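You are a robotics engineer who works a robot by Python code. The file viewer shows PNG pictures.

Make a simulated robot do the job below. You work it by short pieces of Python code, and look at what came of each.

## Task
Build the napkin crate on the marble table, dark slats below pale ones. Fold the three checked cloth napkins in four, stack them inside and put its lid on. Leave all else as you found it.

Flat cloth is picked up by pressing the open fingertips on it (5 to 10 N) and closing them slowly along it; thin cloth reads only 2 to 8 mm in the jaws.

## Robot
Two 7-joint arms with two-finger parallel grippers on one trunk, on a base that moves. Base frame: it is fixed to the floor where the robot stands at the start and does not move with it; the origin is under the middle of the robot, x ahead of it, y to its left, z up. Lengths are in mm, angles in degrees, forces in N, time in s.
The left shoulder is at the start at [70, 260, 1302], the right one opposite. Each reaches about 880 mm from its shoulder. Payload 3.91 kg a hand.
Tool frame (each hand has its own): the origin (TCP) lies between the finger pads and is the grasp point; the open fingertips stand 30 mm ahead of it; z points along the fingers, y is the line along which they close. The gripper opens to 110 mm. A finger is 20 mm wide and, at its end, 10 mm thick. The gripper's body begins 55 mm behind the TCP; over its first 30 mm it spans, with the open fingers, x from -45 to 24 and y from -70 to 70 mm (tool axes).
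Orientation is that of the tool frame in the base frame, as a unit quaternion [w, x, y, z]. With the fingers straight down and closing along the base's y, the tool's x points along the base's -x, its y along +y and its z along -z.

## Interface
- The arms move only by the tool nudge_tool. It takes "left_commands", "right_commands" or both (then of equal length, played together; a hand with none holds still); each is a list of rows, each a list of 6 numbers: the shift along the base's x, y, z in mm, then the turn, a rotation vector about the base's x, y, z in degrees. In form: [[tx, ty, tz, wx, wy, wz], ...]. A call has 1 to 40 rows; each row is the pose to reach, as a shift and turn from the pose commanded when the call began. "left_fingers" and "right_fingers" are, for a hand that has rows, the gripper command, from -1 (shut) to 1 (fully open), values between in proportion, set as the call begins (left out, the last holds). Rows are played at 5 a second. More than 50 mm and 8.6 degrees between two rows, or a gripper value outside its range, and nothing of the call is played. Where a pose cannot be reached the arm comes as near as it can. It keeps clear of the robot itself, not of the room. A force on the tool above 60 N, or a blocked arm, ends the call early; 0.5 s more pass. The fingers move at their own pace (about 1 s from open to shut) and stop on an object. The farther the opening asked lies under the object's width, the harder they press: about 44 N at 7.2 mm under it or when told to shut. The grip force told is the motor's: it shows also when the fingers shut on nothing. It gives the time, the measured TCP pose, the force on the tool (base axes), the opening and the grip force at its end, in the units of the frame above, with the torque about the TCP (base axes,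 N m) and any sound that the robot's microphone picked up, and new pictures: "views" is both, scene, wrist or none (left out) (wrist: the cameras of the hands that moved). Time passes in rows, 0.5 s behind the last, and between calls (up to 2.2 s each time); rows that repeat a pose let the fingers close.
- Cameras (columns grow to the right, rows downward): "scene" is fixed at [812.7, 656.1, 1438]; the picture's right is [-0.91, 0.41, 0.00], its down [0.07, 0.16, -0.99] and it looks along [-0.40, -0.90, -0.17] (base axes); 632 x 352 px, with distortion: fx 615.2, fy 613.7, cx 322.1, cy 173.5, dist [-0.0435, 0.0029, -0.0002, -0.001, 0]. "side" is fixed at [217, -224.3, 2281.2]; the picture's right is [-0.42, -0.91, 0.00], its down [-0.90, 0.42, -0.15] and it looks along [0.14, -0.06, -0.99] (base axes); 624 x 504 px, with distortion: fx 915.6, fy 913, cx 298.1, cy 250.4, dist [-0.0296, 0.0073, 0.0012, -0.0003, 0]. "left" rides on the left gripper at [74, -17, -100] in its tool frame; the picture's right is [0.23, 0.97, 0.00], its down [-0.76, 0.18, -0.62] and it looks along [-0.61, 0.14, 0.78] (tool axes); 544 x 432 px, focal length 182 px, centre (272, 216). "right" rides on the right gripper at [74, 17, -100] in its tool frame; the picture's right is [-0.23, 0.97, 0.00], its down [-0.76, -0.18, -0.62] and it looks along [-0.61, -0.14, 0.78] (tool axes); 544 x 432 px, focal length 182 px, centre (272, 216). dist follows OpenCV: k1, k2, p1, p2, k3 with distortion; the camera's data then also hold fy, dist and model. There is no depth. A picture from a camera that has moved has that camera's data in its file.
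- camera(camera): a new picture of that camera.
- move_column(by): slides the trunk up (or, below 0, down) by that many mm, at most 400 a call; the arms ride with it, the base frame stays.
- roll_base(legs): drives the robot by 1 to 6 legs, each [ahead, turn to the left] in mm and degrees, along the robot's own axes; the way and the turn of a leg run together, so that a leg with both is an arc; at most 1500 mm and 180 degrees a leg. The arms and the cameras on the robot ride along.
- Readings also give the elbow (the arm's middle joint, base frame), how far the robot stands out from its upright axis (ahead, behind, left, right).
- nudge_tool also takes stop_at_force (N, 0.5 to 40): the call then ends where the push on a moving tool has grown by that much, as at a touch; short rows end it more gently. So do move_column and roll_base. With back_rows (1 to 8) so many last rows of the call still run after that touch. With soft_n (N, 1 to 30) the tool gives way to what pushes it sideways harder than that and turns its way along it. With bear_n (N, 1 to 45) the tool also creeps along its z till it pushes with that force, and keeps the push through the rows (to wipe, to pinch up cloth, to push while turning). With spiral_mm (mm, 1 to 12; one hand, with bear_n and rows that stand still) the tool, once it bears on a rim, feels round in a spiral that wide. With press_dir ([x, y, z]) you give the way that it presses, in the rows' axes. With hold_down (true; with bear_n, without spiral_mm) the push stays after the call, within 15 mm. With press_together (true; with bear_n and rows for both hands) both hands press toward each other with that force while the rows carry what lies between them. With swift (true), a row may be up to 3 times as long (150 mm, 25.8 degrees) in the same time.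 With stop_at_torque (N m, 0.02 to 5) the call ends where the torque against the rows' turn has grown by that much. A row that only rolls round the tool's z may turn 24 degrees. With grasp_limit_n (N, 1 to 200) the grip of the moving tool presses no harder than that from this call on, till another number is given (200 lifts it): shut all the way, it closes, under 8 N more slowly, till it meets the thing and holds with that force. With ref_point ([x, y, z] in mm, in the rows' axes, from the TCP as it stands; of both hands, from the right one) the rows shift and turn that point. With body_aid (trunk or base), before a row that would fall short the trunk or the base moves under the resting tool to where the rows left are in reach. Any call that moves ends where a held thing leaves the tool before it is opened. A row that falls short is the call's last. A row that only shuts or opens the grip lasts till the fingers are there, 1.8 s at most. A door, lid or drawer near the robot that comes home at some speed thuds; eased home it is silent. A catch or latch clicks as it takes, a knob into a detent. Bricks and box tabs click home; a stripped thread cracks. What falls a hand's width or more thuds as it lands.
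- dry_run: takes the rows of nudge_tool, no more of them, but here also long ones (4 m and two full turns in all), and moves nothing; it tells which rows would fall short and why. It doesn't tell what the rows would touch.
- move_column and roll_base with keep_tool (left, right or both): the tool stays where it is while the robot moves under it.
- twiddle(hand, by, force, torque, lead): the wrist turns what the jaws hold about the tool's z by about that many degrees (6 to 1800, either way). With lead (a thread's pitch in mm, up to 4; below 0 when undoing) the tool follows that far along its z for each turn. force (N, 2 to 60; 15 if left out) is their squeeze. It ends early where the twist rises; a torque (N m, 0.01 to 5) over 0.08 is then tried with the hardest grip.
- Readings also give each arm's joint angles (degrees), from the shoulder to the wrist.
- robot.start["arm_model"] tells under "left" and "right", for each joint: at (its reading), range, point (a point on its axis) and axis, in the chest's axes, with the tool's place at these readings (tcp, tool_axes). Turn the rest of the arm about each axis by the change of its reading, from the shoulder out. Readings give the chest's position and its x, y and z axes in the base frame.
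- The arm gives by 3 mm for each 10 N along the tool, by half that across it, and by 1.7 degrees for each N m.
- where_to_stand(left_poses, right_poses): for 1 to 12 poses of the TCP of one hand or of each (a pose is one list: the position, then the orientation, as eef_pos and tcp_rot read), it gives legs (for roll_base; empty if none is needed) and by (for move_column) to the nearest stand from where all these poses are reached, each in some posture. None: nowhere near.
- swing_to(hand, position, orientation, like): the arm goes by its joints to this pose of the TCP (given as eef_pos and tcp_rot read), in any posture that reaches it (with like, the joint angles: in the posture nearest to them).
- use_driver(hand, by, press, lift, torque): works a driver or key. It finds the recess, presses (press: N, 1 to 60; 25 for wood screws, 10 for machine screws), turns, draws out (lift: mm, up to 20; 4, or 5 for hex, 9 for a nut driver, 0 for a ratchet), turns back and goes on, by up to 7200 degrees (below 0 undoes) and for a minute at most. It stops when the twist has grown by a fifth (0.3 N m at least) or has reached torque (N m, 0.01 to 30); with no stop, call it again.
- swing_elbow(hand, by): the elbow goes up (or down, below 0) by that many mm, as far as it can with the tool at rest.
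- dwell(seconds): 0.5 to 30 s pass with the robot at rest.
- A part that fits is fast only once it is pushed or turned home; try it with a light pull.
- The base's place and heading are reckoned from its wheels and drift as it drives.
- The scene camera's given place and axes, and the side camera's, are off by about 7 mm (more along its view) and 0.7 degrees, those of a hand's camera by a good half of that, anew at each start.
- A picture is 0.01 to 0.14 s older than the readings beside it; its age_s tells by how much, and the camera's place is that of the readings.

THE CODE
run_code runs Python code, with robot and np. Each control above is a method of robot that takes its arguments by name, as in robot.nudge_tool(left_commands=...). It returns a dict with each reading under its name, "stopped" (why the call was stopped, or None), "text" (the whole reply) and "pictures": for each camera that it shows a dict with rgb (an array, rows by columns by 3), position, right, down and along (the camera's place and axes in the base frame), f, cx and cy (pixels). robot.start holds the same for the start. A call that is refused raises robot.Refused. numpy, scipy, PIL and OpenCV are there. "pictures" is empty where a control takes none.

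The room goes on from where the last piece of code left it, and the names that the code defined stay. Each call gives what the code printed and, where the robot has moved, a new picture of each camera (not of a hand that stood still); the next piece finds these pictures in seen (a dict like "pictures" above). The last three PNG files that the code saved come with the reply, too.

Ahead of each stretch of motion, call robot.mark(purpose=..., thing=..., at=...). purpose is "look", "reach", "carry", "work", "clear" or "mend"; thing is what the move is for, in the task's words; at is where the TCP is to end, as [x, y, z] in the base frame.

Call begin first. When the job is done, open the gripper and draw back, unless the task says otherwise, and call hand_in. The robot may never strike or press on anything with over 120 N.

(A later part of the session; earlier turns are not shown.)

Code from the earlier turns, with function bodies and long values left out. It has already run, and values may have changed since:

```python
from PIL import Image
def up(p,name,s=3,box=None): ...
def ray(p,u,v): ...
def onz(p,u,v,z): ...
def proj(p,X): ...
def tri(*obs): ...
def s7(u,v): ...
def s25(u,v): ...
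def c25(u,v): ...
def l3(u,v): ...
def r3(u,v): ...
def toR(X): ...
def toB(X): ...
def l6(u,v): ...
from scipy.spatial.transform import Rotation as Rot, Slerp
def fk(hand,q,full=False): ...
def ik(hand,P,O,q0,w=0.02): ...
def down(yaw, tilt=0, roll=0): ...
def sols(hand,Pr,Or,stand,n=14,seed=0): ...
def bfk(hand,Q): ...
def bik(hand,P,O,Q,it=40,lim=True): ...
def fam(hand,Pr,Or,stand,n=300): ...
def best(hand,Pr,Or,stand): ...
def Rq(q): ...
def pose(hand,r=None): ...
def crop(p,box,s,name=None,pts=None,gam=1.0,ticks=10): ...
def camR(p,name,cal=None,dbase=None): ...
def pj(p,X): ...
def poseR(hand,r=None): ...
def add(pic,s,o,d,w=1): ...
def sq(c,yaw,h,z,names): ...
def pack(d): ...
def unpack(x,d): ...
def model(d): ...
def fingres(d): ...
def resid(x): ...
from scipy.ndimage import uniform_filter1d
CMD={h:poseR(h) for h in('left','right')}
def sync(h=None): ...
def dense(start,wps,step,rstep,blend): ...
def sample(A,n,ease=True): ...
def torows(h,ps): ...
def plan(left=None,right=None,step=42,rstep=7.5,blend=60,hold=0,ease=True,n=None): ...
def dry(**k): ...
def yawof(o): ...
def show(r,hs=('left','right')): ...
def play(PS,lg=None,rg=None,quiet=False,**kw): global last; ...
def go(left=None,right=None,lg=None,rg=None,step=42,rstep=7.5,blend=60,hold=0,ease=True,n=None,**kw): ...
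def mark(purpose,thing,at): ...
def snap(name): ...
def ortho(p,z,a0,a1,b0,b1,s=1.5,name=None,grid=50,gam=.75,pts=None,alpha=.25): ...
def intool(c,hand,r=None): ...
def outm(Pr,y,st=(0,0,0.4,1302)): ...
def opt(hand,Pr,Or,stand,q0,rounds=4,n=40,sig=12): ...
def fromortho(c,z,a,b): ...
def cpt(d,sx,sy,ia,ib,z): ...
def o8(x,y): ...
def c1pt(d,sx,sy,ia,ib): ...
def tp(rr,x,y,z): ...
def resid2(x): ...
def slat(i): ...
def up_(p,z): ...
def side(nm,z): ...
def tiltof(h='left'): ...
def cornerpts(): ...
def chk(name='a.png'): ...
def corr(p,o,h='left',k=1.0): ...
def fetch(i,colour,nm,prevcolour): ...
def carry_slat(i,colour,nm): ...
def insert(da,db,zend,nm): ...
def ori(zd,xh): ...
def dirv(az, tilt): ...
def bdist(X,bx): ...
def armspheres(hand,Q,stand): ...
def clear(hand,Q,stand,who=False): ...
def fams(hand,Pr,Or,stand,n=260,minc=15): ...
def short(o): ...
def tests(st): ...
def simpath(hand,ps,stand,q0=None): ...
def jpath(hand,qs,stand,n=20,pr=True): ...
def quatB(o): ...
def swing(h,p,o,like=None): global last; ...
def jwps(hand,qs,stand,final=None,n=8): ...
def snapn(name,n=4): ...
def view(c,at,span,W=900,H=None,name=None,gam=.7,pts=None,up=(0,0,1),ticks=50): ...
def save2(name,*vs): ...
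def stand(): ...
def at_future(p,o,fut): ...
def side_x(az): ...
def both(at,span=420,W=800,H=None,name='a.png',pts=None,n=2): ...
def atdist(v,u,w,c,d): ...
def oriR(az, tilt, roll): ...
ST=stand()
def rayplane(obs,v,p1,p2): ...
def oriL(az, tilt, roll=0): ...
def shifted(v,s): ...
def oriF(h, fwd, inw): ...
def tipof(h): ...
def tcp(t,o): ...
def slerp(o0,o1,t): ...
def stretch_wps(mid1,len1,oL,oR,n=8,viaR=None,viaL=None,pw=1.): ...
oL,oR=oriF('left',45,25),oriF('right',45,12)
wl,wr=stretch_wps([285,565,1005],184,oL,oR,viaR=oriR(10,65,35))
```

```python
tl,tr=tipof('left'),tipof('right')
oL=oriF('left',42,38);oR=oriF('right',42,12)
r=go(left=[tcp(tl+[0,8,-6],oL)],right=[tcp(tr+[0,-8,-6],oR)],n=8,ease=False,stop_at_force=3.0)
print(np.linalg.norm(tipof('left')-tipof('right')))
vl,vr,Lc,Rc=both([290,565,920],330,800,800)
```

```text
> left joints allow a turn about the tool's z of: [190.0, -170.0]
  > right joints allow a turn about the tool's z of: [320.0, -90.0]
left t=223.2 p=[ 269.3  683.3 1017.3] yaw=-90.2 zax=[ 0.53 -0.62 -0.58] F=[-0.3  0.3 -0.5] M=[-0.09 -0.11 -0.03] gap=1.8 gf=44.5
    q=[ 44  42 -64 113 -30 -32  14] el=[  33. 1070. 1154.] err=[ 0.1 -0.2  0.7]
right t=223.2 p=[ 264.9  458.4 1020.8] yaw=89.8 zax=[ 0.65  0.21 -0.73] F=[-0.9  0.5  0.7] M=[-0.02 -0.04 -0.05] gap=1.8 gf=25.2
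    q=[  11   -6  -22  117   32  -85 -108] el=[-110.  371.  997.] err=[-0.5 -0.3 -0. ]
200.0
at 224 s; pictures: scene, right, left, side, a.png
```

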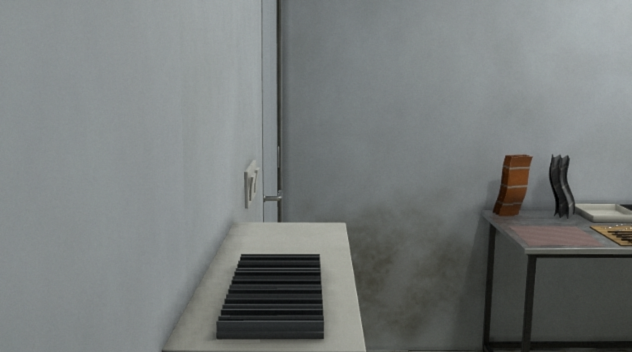

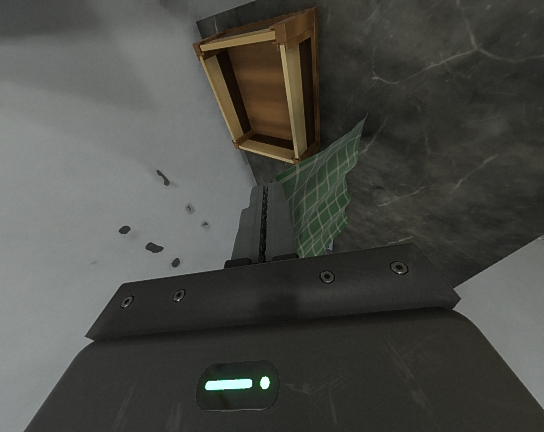

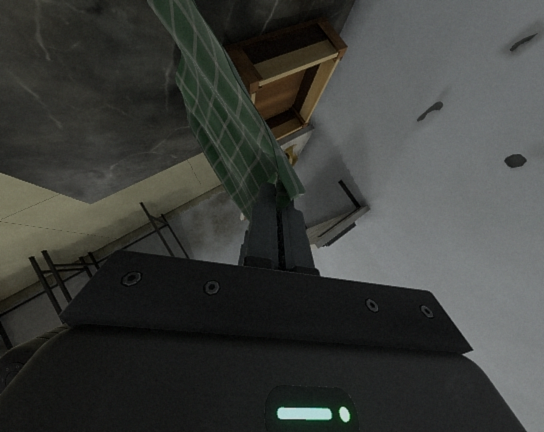

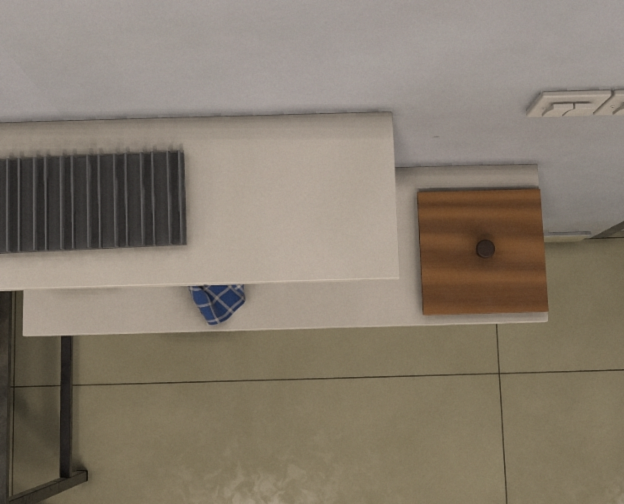

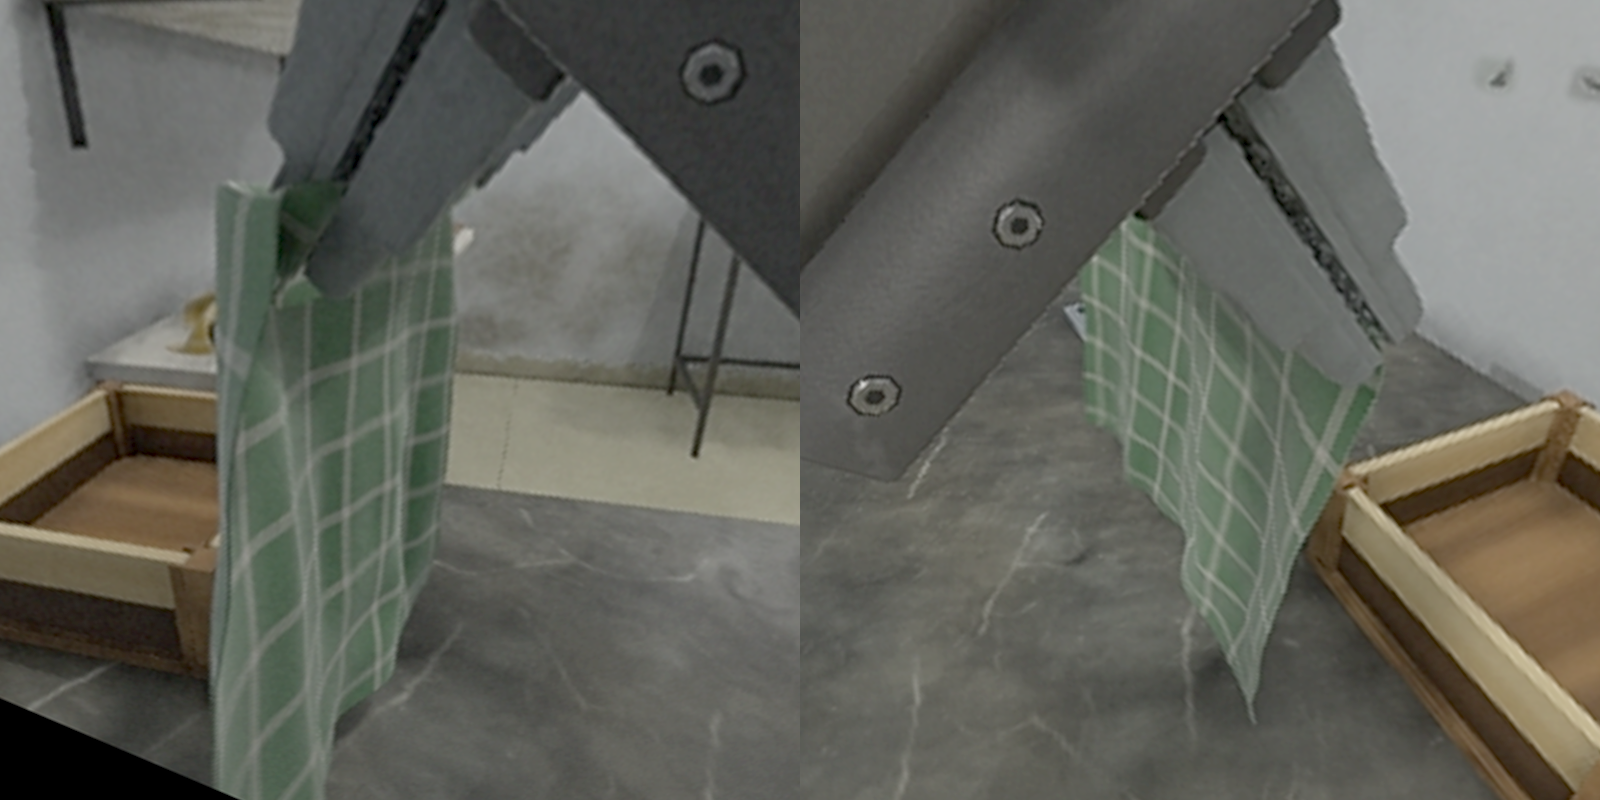

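```python
def pair(pts,bl,br,oris):
    wl=[tcp([a,bl,z],oriF('left',f,il)) for (a,z),(f,il,ir) in zip(pts,oris)];wr=[tcp([a,br,z],oriF('right',f,ir)) for (a,z),(f,il,ir) in zip(pts,oris)]
    return wl,wr
def sync_plan(wl,wr,step=22,rstep=6,blend=30,hold=0):
    # same timing for both hands: resample by waypoint index
    A={h:[CMD[h]]+list(w) for h,w in(('left',wl),('right',wr))};K=len(wl);ds=.05;D={h:[] for h in A}
    for k in range(K):
        Ls=max(max(np.linalg.norm(A[h][k+1][0]-A[h][k][0])/step,np.degrees(Rot.from_matrix(A[h][k+1][1]@A[h][k][1].T).magnitude())/rstep) for h in A);n=max(1,int(np.ceil(Ls/ds)))
        for h in A:
            for t in np.arange(0 if k==0 else 1,n+1)/n:
                q=Rot.from_matrix(slerp(A[h][k][1],A[h][k+1][1],t)).as_quat()
                if D[h] and q@D[h][-1][3:]<0: q=-q
                D[h].append(np.r_[A[h][k][0]*(1-t)+A[h][k+1][0]*t,q])
    PS={}
    for h in A:
        X=np.array(D[h]);k=min(int(blend/step/ds),len(X)-1)
        if k>1: E=np.r_[2*X[0]-X[k:0:-1],X,2*X[-1]-X[-2:-k-2:-1]];X=uniform_filter1d(E,2*(k//2)+1,axis=0)[k:-k]
        ps=sample(X,int(np.ceil((len(X)-1)*ds+1.4)));PS[h]=ps+[ps[-1]]*hold
    return PS
def dryp(PS):
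    r=robot.dry_run(**{h+'_commands':torows(h,ps) for h,ps in PS.items()});print(len(list(PS.values())[0]),'rows:',r['text']);return 'every row' in r['text']
bl,br=tipof('left')[1]+1.5,tipof('right')[1]-1.5
wl,wr=pair([(295,975),(225,900),(140,825),(75,798)],bl,br,[(40,38,12),(35,38,12),(28,38,12),(22,38,12)])
PS=sync_plan(wl,wr)
for h in PS:
    o=simpath(h,PS[h],ST);print(h,o[-1].round(),clear(h,o[:,:7],ST,True))
if dryp(PS):
    mark('work','green napkin',wl[-1][0]);r=play(PS)
    Lc=snapn('left',2);Rc=snapn('right',2)
    save2('a.png',ortho(Lc,764,20,400,400,740,2.3,None,50),ortho(Rc,764,20,400,400,740,2.3,None,50))
```

```text
left [ 17.  42. -74. 109. -12. -30.   2.   0.] {}
right [ -22.  -21.   -4.  115.   18.  -72. -119.    0.] {'self': -36}
16 rows: every row is in reach
  > left joints allow a turn about the tool's z of: [190.0, -200.0]
  > right joints allow a turn about the tool's z of: [30.0, -240.0]
left t=229.0 p=[ 65.7 684.7 820.2] yaw=-90.2 zax=[ 0.3  -0.62 -0.73] F=[ 0.4  0.3 -0.5] M=[-0.14 -0.03 -0.09] gap=1.8 gf=43.9
    q=[ 17  42 -74 110 -12 -30   1] el=[ -88. 1073. 1074.] err=[-0.4 -0.2  0.3]
right t=229.0 p=[ 64.  457.4 825.4] yaw=90.0 zax=[ 0.37  0.21 -0.91] F=[-0.5  0.3 -0.3] M=[ 0.04 -0.1  -0.02] gap=1.8 gf=24.0
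    q=[-19   1 -17 115  -7 -73 -71] el=[-304.  331.  991.] err=[-0.   0.1  0.2]
at 229 s; pictures: scene, right, left, side, a.png
```

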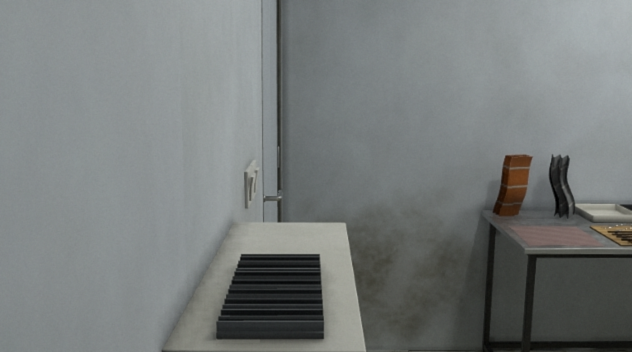

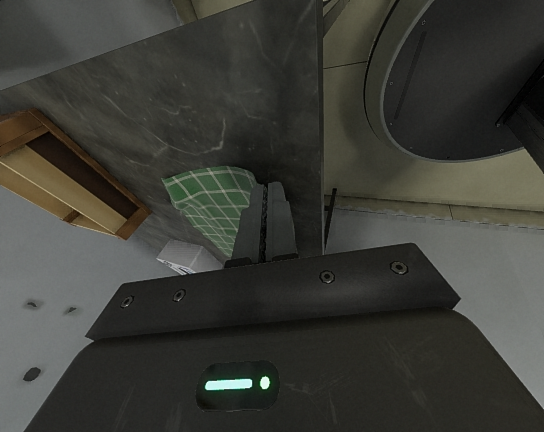

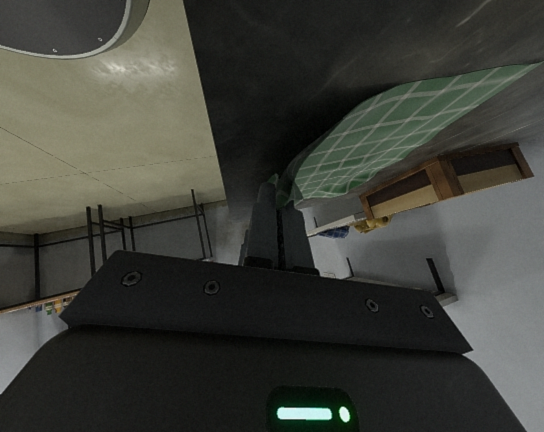

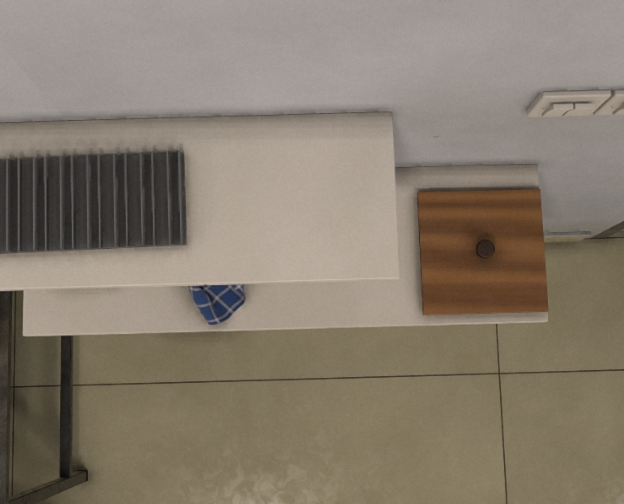

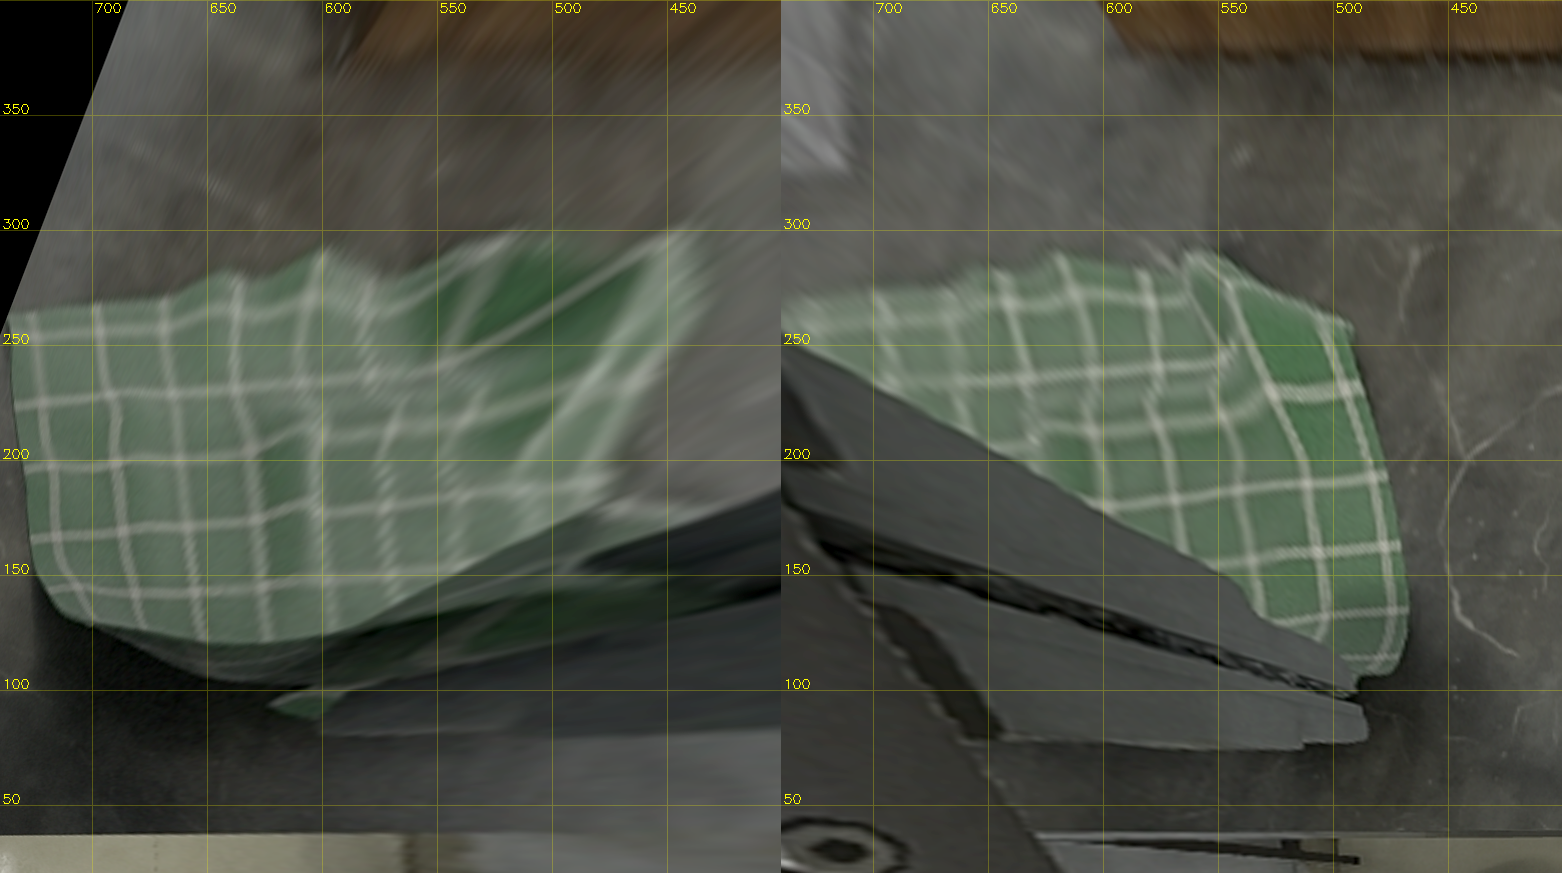

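```python
save2('a.png',view(Lc,[130,640,780],200,1400,800,gam=.55))
save2('b.png',view(Rc,[190,510,770],230,1400,800,gam=.6))
```

```text
at 229 s; pictures: a.png, b.png
```

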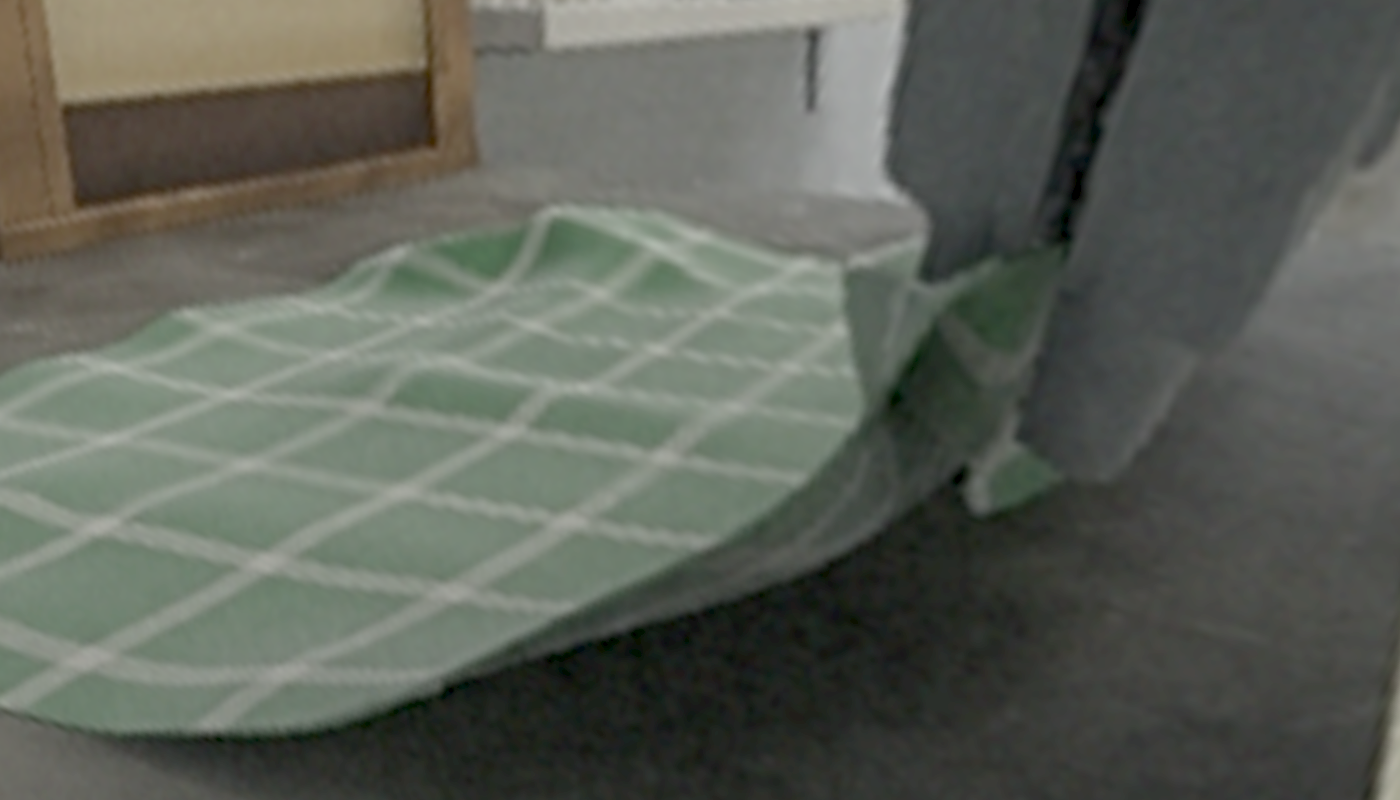

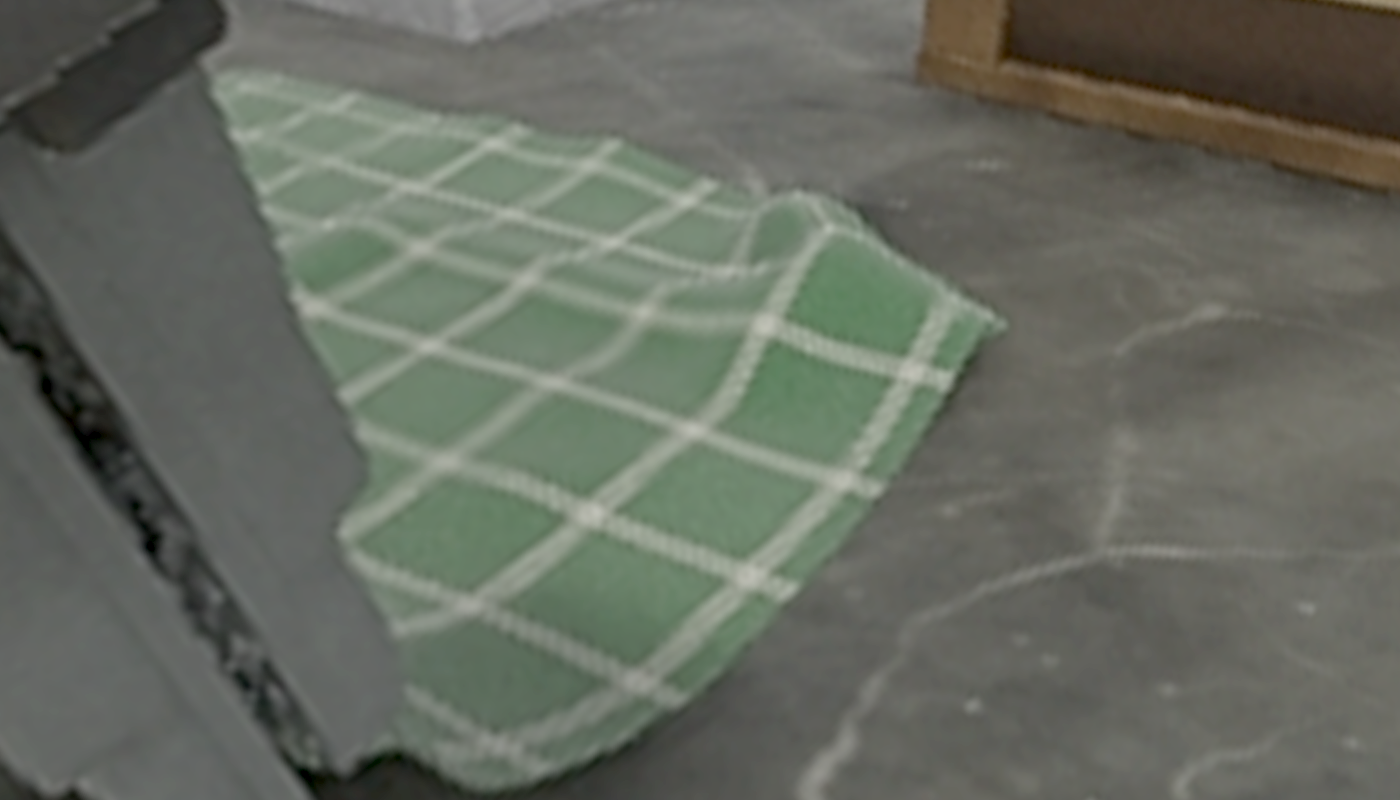

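```python
tl,tr=tipof('left'),tipof('right')
r=go(left=[tcp(tl+[-30,40,4],oriF('left',20,30))],right=[tcp(tr+[-30,2,4],oriF('right',20,12))],n=10,ease=False,stop_at_force=2.5)
print(tipof('left'),tipof('right'))
Lc=snapn('left',2);Rc=snapn('right',2)
save2('a.png',ortho(Lc,764,0,350,410,750,2.3,None,50),ortho(Rc,764,0,350,410,750,2.3,None,50))
save2('b.png',view(Lc,[110,660,780],200,1400,800,gam=.55))
```

```text
STOPPED: stopped in row 3 (left hand): the force on the tool changed by as much as was asked; the commanded pose now lies on the row's line, as far along as the tool got
  > left joints allow a turn about the tool's z of: [190.0, -180.0]
  > right joints allow a turn about the tool's z of: [30.0, -240.0]
  > stopped in row 3 (left hand): the force on the tool changed by as much as was asked; the commanded pose now lies on the row's line, as far along as the tool got
left t=230.2 p=[ 62.4 688.4 821.1] yaw=-90.0 zax=[ 0.29 -0.6  -0.74] F=[-0.3 -1.1 -0.4] M=[-0.16 -0.09 -0.06] gap=1.8 gf=43.7
    q=[ 17  42 -74 111 -13 -31   2] el=[ -88. 1075. 1076.] err=[ 26.3 -33.1  -5.3]
right t=230.2 p=[ 59.9 458.3 825.8] yaw=90.2 zax=[ 0.36  0.21 -0.91] F=[-0.2  2.   0. ] M=[-0.   -0.07 -0.02] gap=1.8 gf=24.4
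    q=[-19   1 -18 115  -7 -73 -71] el=[-307.  328.  992.] err=[24.9 -1.  -3.8]
[ 71.25 670.44 798.75] [ 70.79 464.58 798.57]
at 230 s; pictures: scene, right, left, side, a.png, b.png
```

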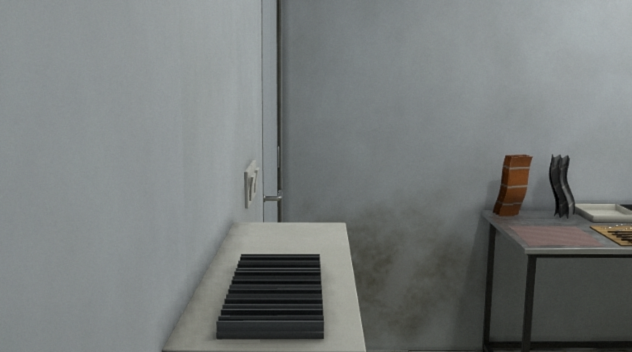

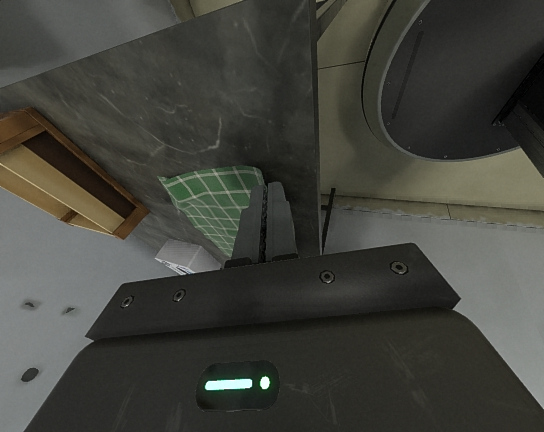

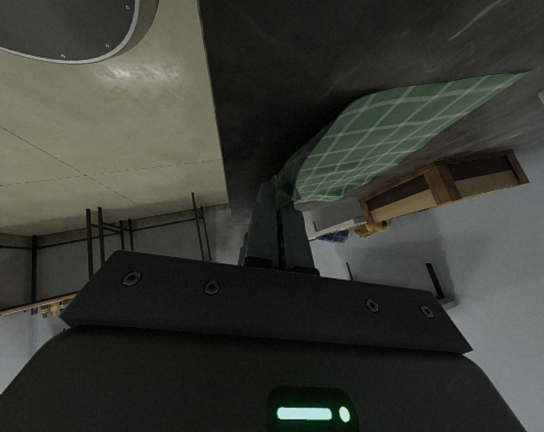

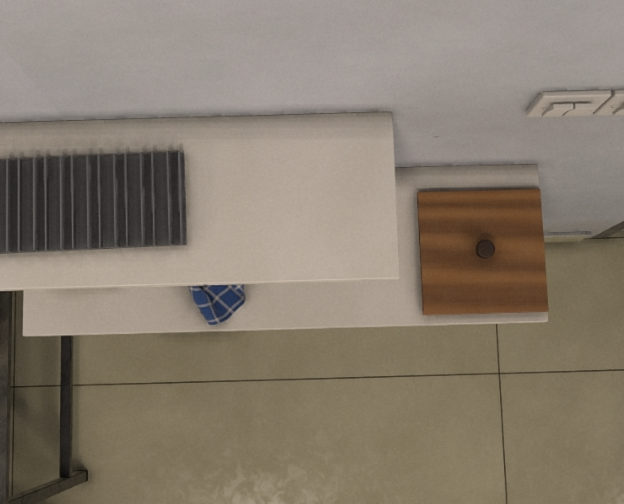

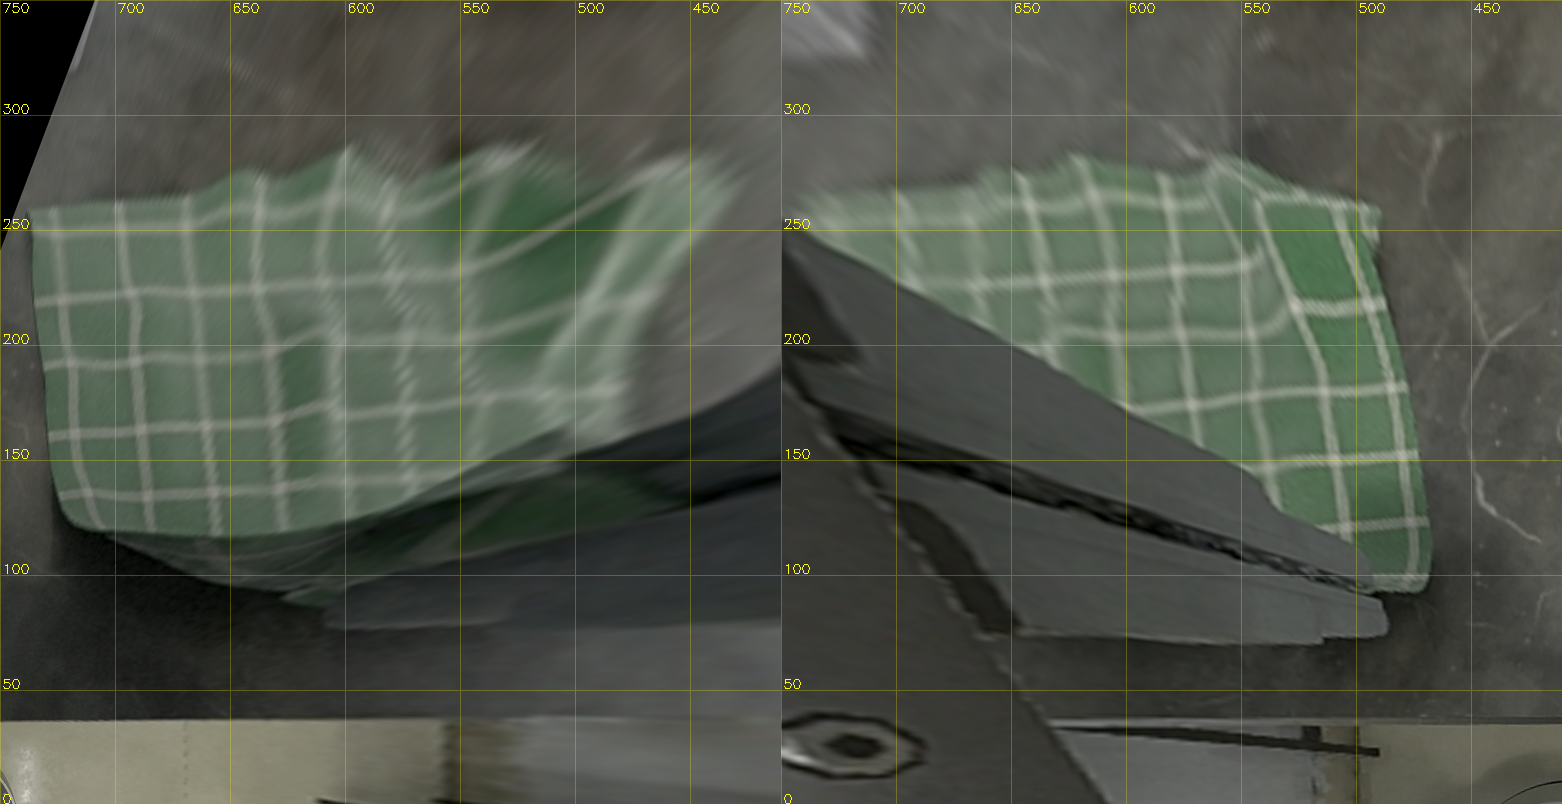

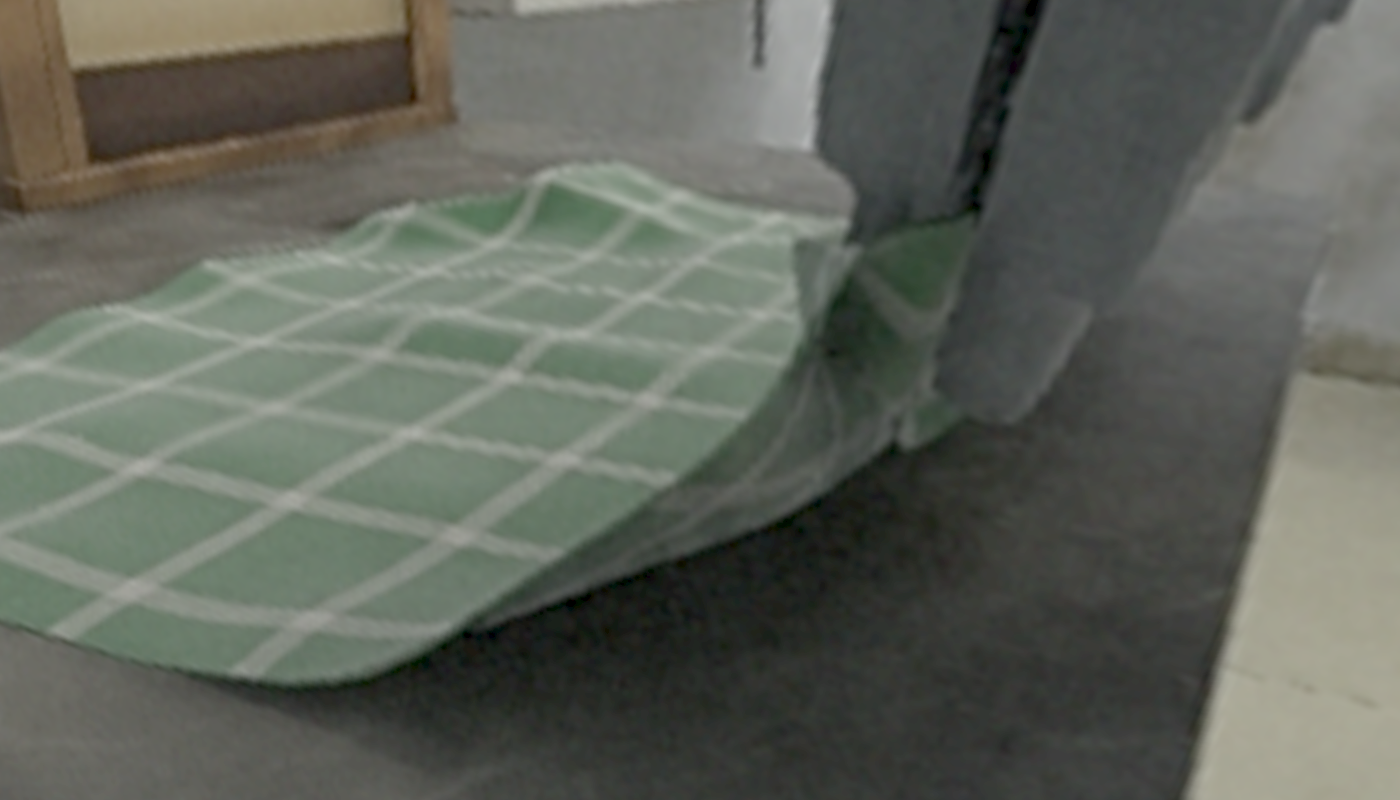

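```python
tl,tr=tipof('left'),tipof('right')
oL=ori([0.12,-0.72,-0.68],[1,0,0])
wl=[tcp([55,670,792],slerp(CMD['left'][1],oL,.7)),tcp([38,670,780],oL)];wr=[tcp([55,467,788],oriF('right',28,12)),tcp([40,467,774],oriF('right',32,12))]
PS=sync_plan(wl,wr,step=15,rstep=7,blend=10)
o=simpath('left',PS['left'],ST);print(o[-1].round(),clear('left',o[:,:7],ST,True))
if dryp(PS):
    r=play(PS)
    Lc=snapn('left',2);Rc=snapn('right',2)
    save2('a.png',view(Lc,[70,660,770],200,800,800,gam=.55),view(Rc,[70,480,770],160,800,800,gam=.55))
```

```text
[ 25.  44. -87. 104. -12. -13. -67.   0.] {'table': 36}
13 rows: every row is in reach
  > left joints allow a turn about the tool's z of: [110.0, -260.0]
  > right joints allow a turn about the tool's z of: [70.0, -170.0]
left t=233.2 p=[ 34.3 693.1 800.4] yaw=-179.9 zax=[ 0.13 -0.72 -0.68] F=[0.3 0.7 0. ] M=[-0.07  0.04 -0.02] gap=1.8 gf=43.5
    q=[ 24  44 -86 104 -13 -13 -68] el=[ -61. 1082. 1094.] err=[-0.1  1.5 -0. ]
right t=233.2 p=[ 24.5 459.8 799.6] yaw=90.1 zax=[ 0.51  0.21 -0.83] F=[-0.8 -0.4  0.3] M=[ 0.04 -0.07 -0.01] gap=1.8 gf=24.5
    q=[-25   9 -30 113  12 -52 -79] el=[-348.  286. 1007.] err=[ 0.  -1.   0.7]
at 233 s; pictures: scene, right, left, side, a.png
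```

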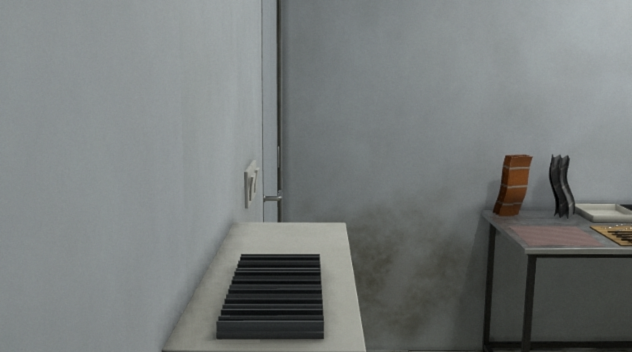

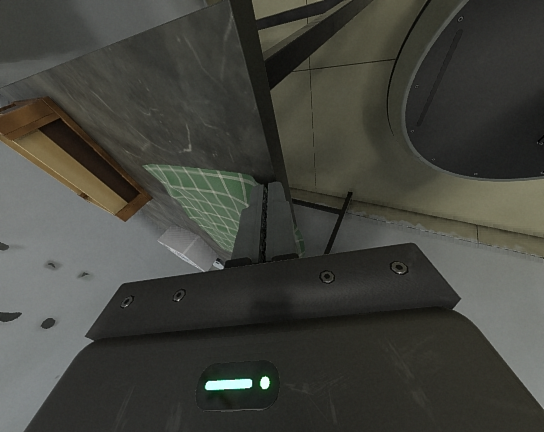

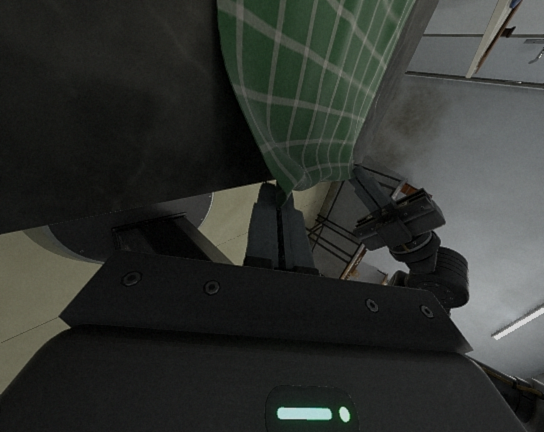

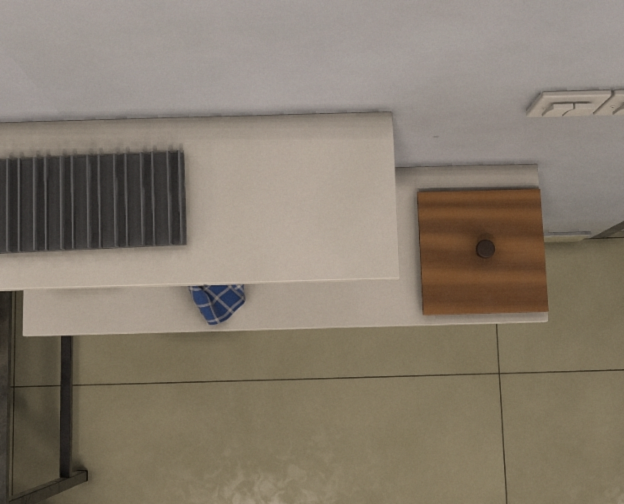

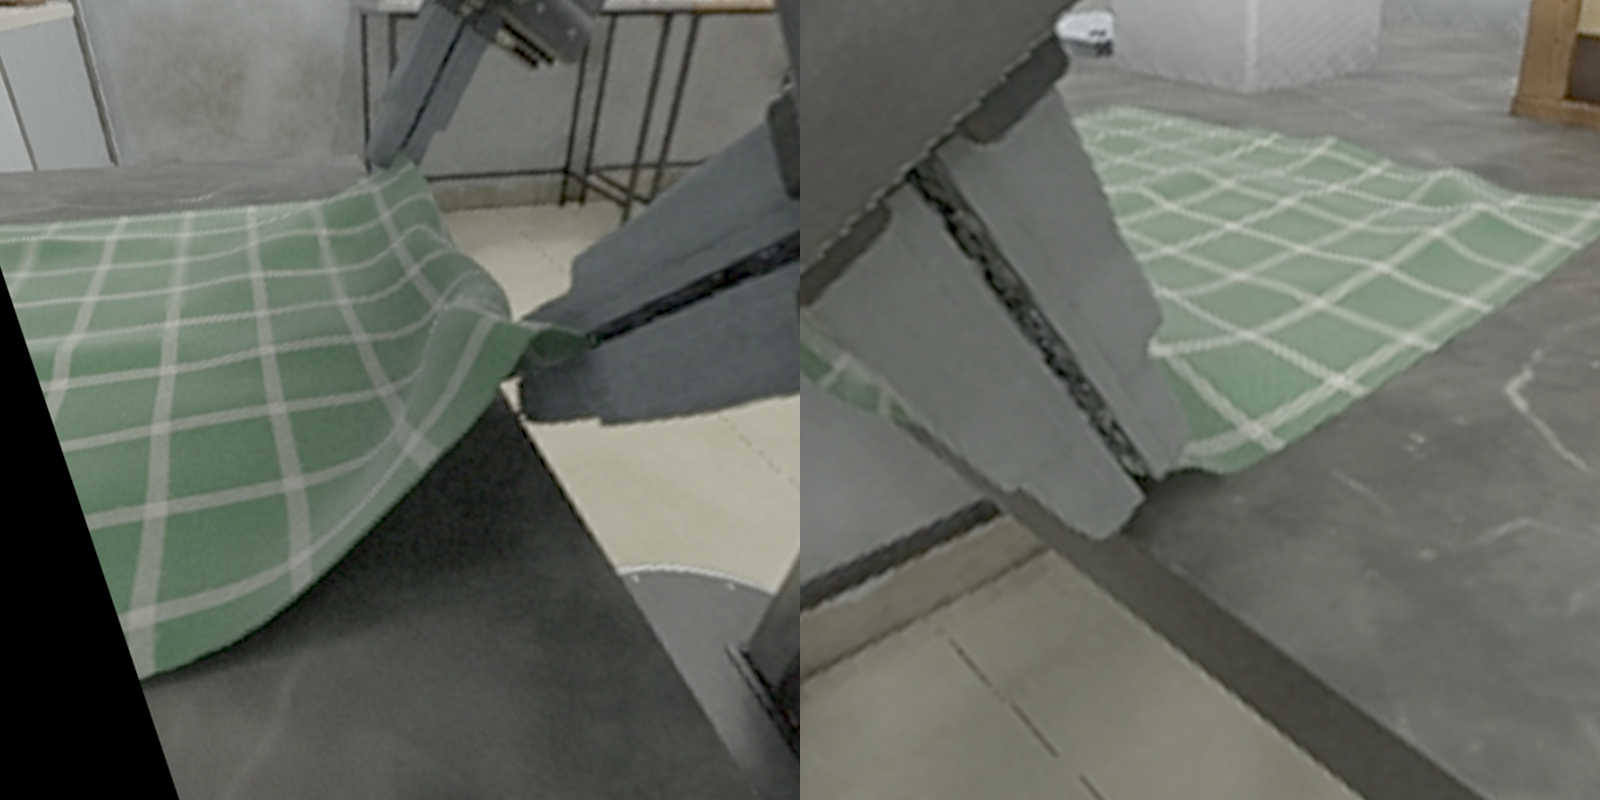

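```python
tl,tr=tipof('left'),tipof('right')
r=go(left=[tcp(tl+[0,28,0],CMD['left'][1])],right=[tcp(tr+[0,-6,2],CMD['right'][1])],n=8,ease=False,stop_at_force=3)
print(tipof('left'),tipof('right'))
Lc=snapn('left',2);Rc=snapn('right',2)
save2('a.png',view(Lc,[70,660,770],220,800,800,gam=.55),view(Rc,[120,520,770],220,800,800,gam=.55))
save2('b.png',ortho(Lc,764,0,300,420,760,2.3,None,50),ortho(Rc,764,0,300,420,760,2.3,None,50))
```

```text
STOPPED: stopped in row 6 (left hand): the force on the tool changed by as much as was asked; the commanded pose now lies on the row's line, as far along as the tool got
  > left joints allow a turn about the tool's z of: [110.0, -260.0]
  > right joints allow a turn about the tool's z of: [70.0, -170.0]
  > stopped in row 6 (left hand): the force on the tool changed by as much as was asked; the commanded pose now lies on the row's line, as far along as the tool got
left t=235.0 p=[ 34.3 706.4 800.3] yaw=-179.8 zax=[ 0.12 -0.72 -0.68] F=[-0.2 -1.5 -0.6] M=[-0.14  0.01 -0.02] gap=1.8 gf=43.9
    q=[ 24  46 -86 104 -13 -11 -68] el=[ -65. 1091. 1100.] err=[ -0.  -13.3  -0.1]
right t=235.0 p=[ 24.7 458.2 800.3] yaw=90.1 zax=[ 0.51  0.21 -0.83] F=[-0.5  1.8  0.4] M=[ 0.03 -0.05  0.  ] gap=1.8 gf=25.0
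    q=[-25   9 -29 113  12 -53 -78] el=[-347.  284. 1007.] err=[ 0.3  3.5 -0.6]
[ 38.1  684.69 779.94] [ 40.12 464.57 775.33]
at 235 s; pictures: scene, left, side, a.png, b.png
```

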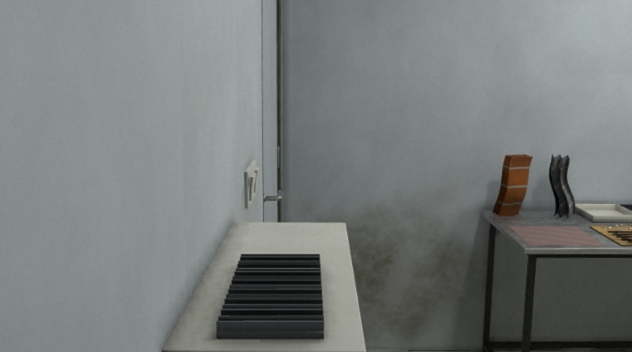

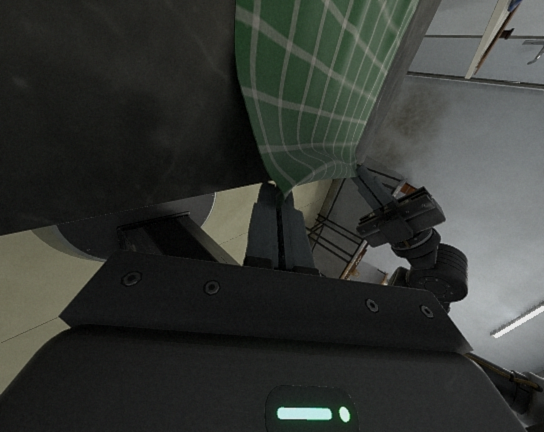

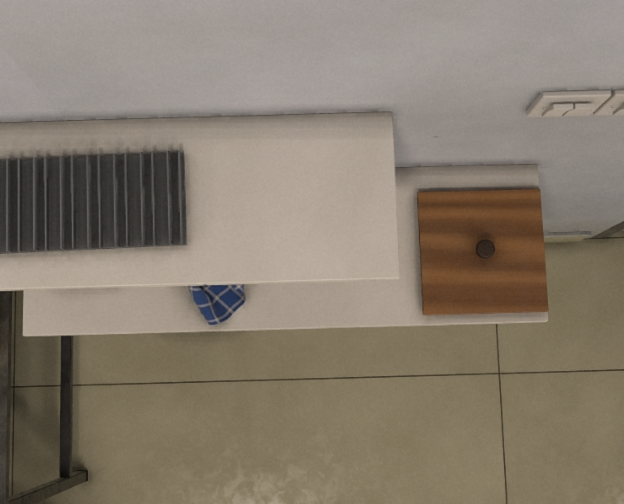

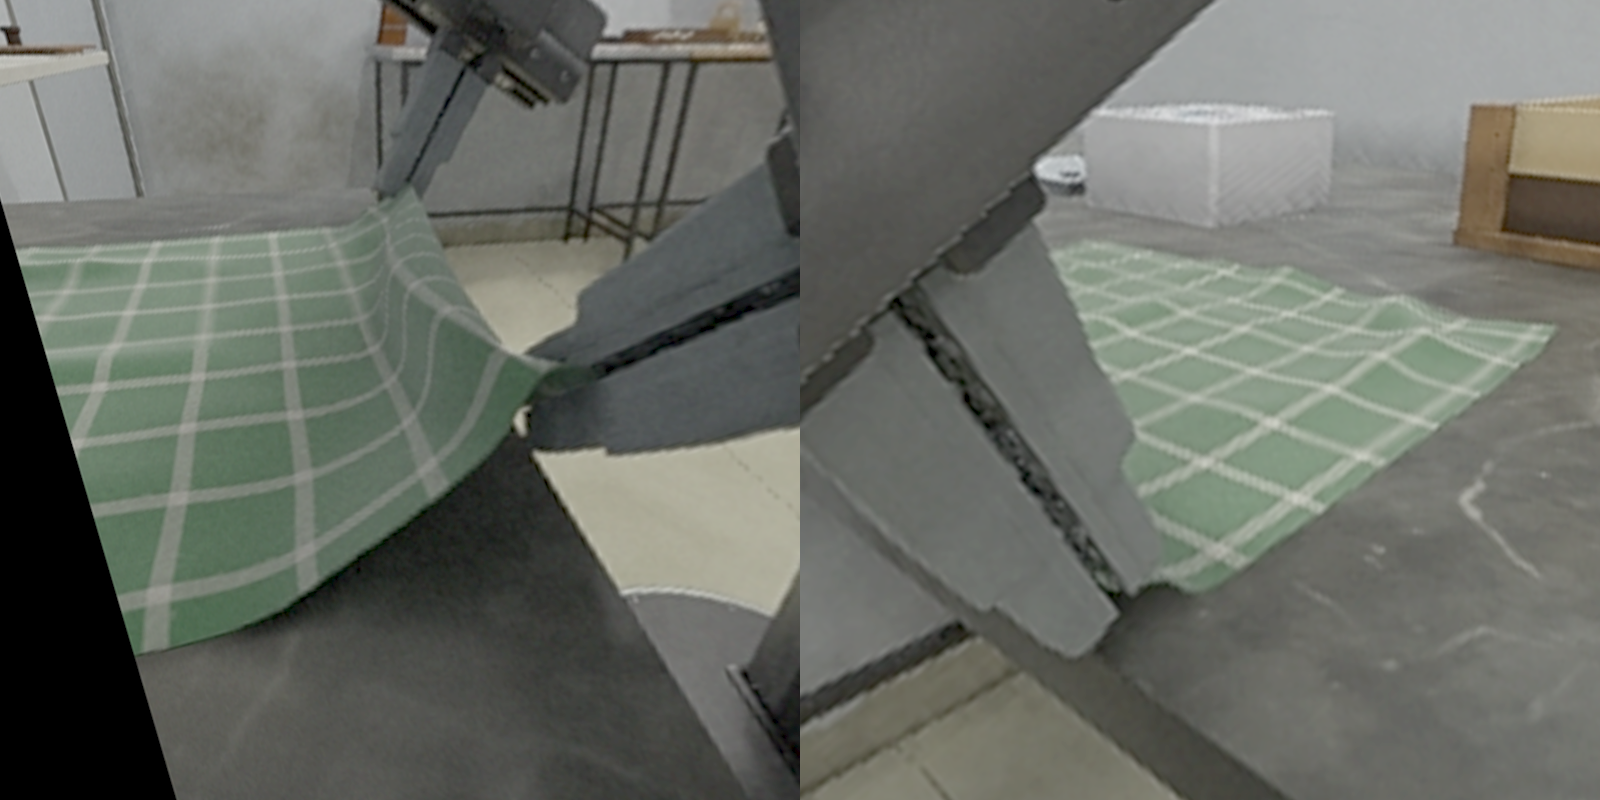

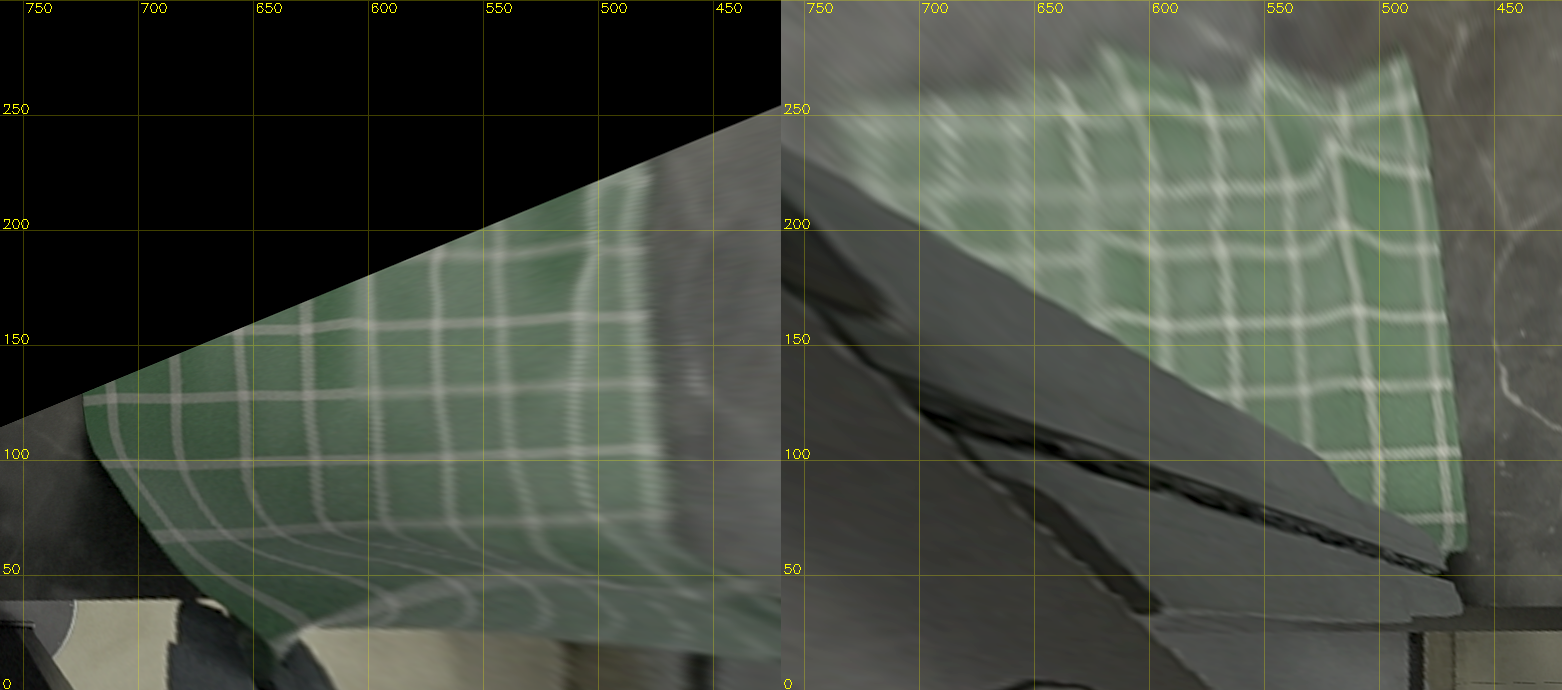

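```python
Lc=snapn('left',3);Rc=snapn('right',3)
Image.fromarray(np.hstack([Lc['rgb'],Rc['rgb']])).save('raw.png')
i1=ortho(Lc,764,-20,400,400,820,1.9);i2=ortho(Rc,764,-20,400,400,820,1.9)
Image.fromarray(np.hstack([i1,i2])).save('o.png')
print(Lc['position'],Rc['position'],stand())
for h in ('left','right'): print(h,tipof(h),CMD[h][1].round(2))
```

```text
[ 94.85 794.11 856.31] [-35.57 364.94 859.06] (np.float64(-271.71588116610513), np.float64(587.3466863123747), -2.093505042178282, np.float64(1359.3))
left [ 38.1  684.69 779.94] [[ 0.99  0.    0.13]
 [ 0.09 -0.68 -0.72]
 [ 0.08  0.73 -0.68]]
right [ 40.12 464.57 775.33] [[ 0.11 -0.85  0.51]
 [-0.98 -0.    0.21]
 [-0.18 -0.52 -0.83]]
at 235 s; pictures: raw.png, o.png
```

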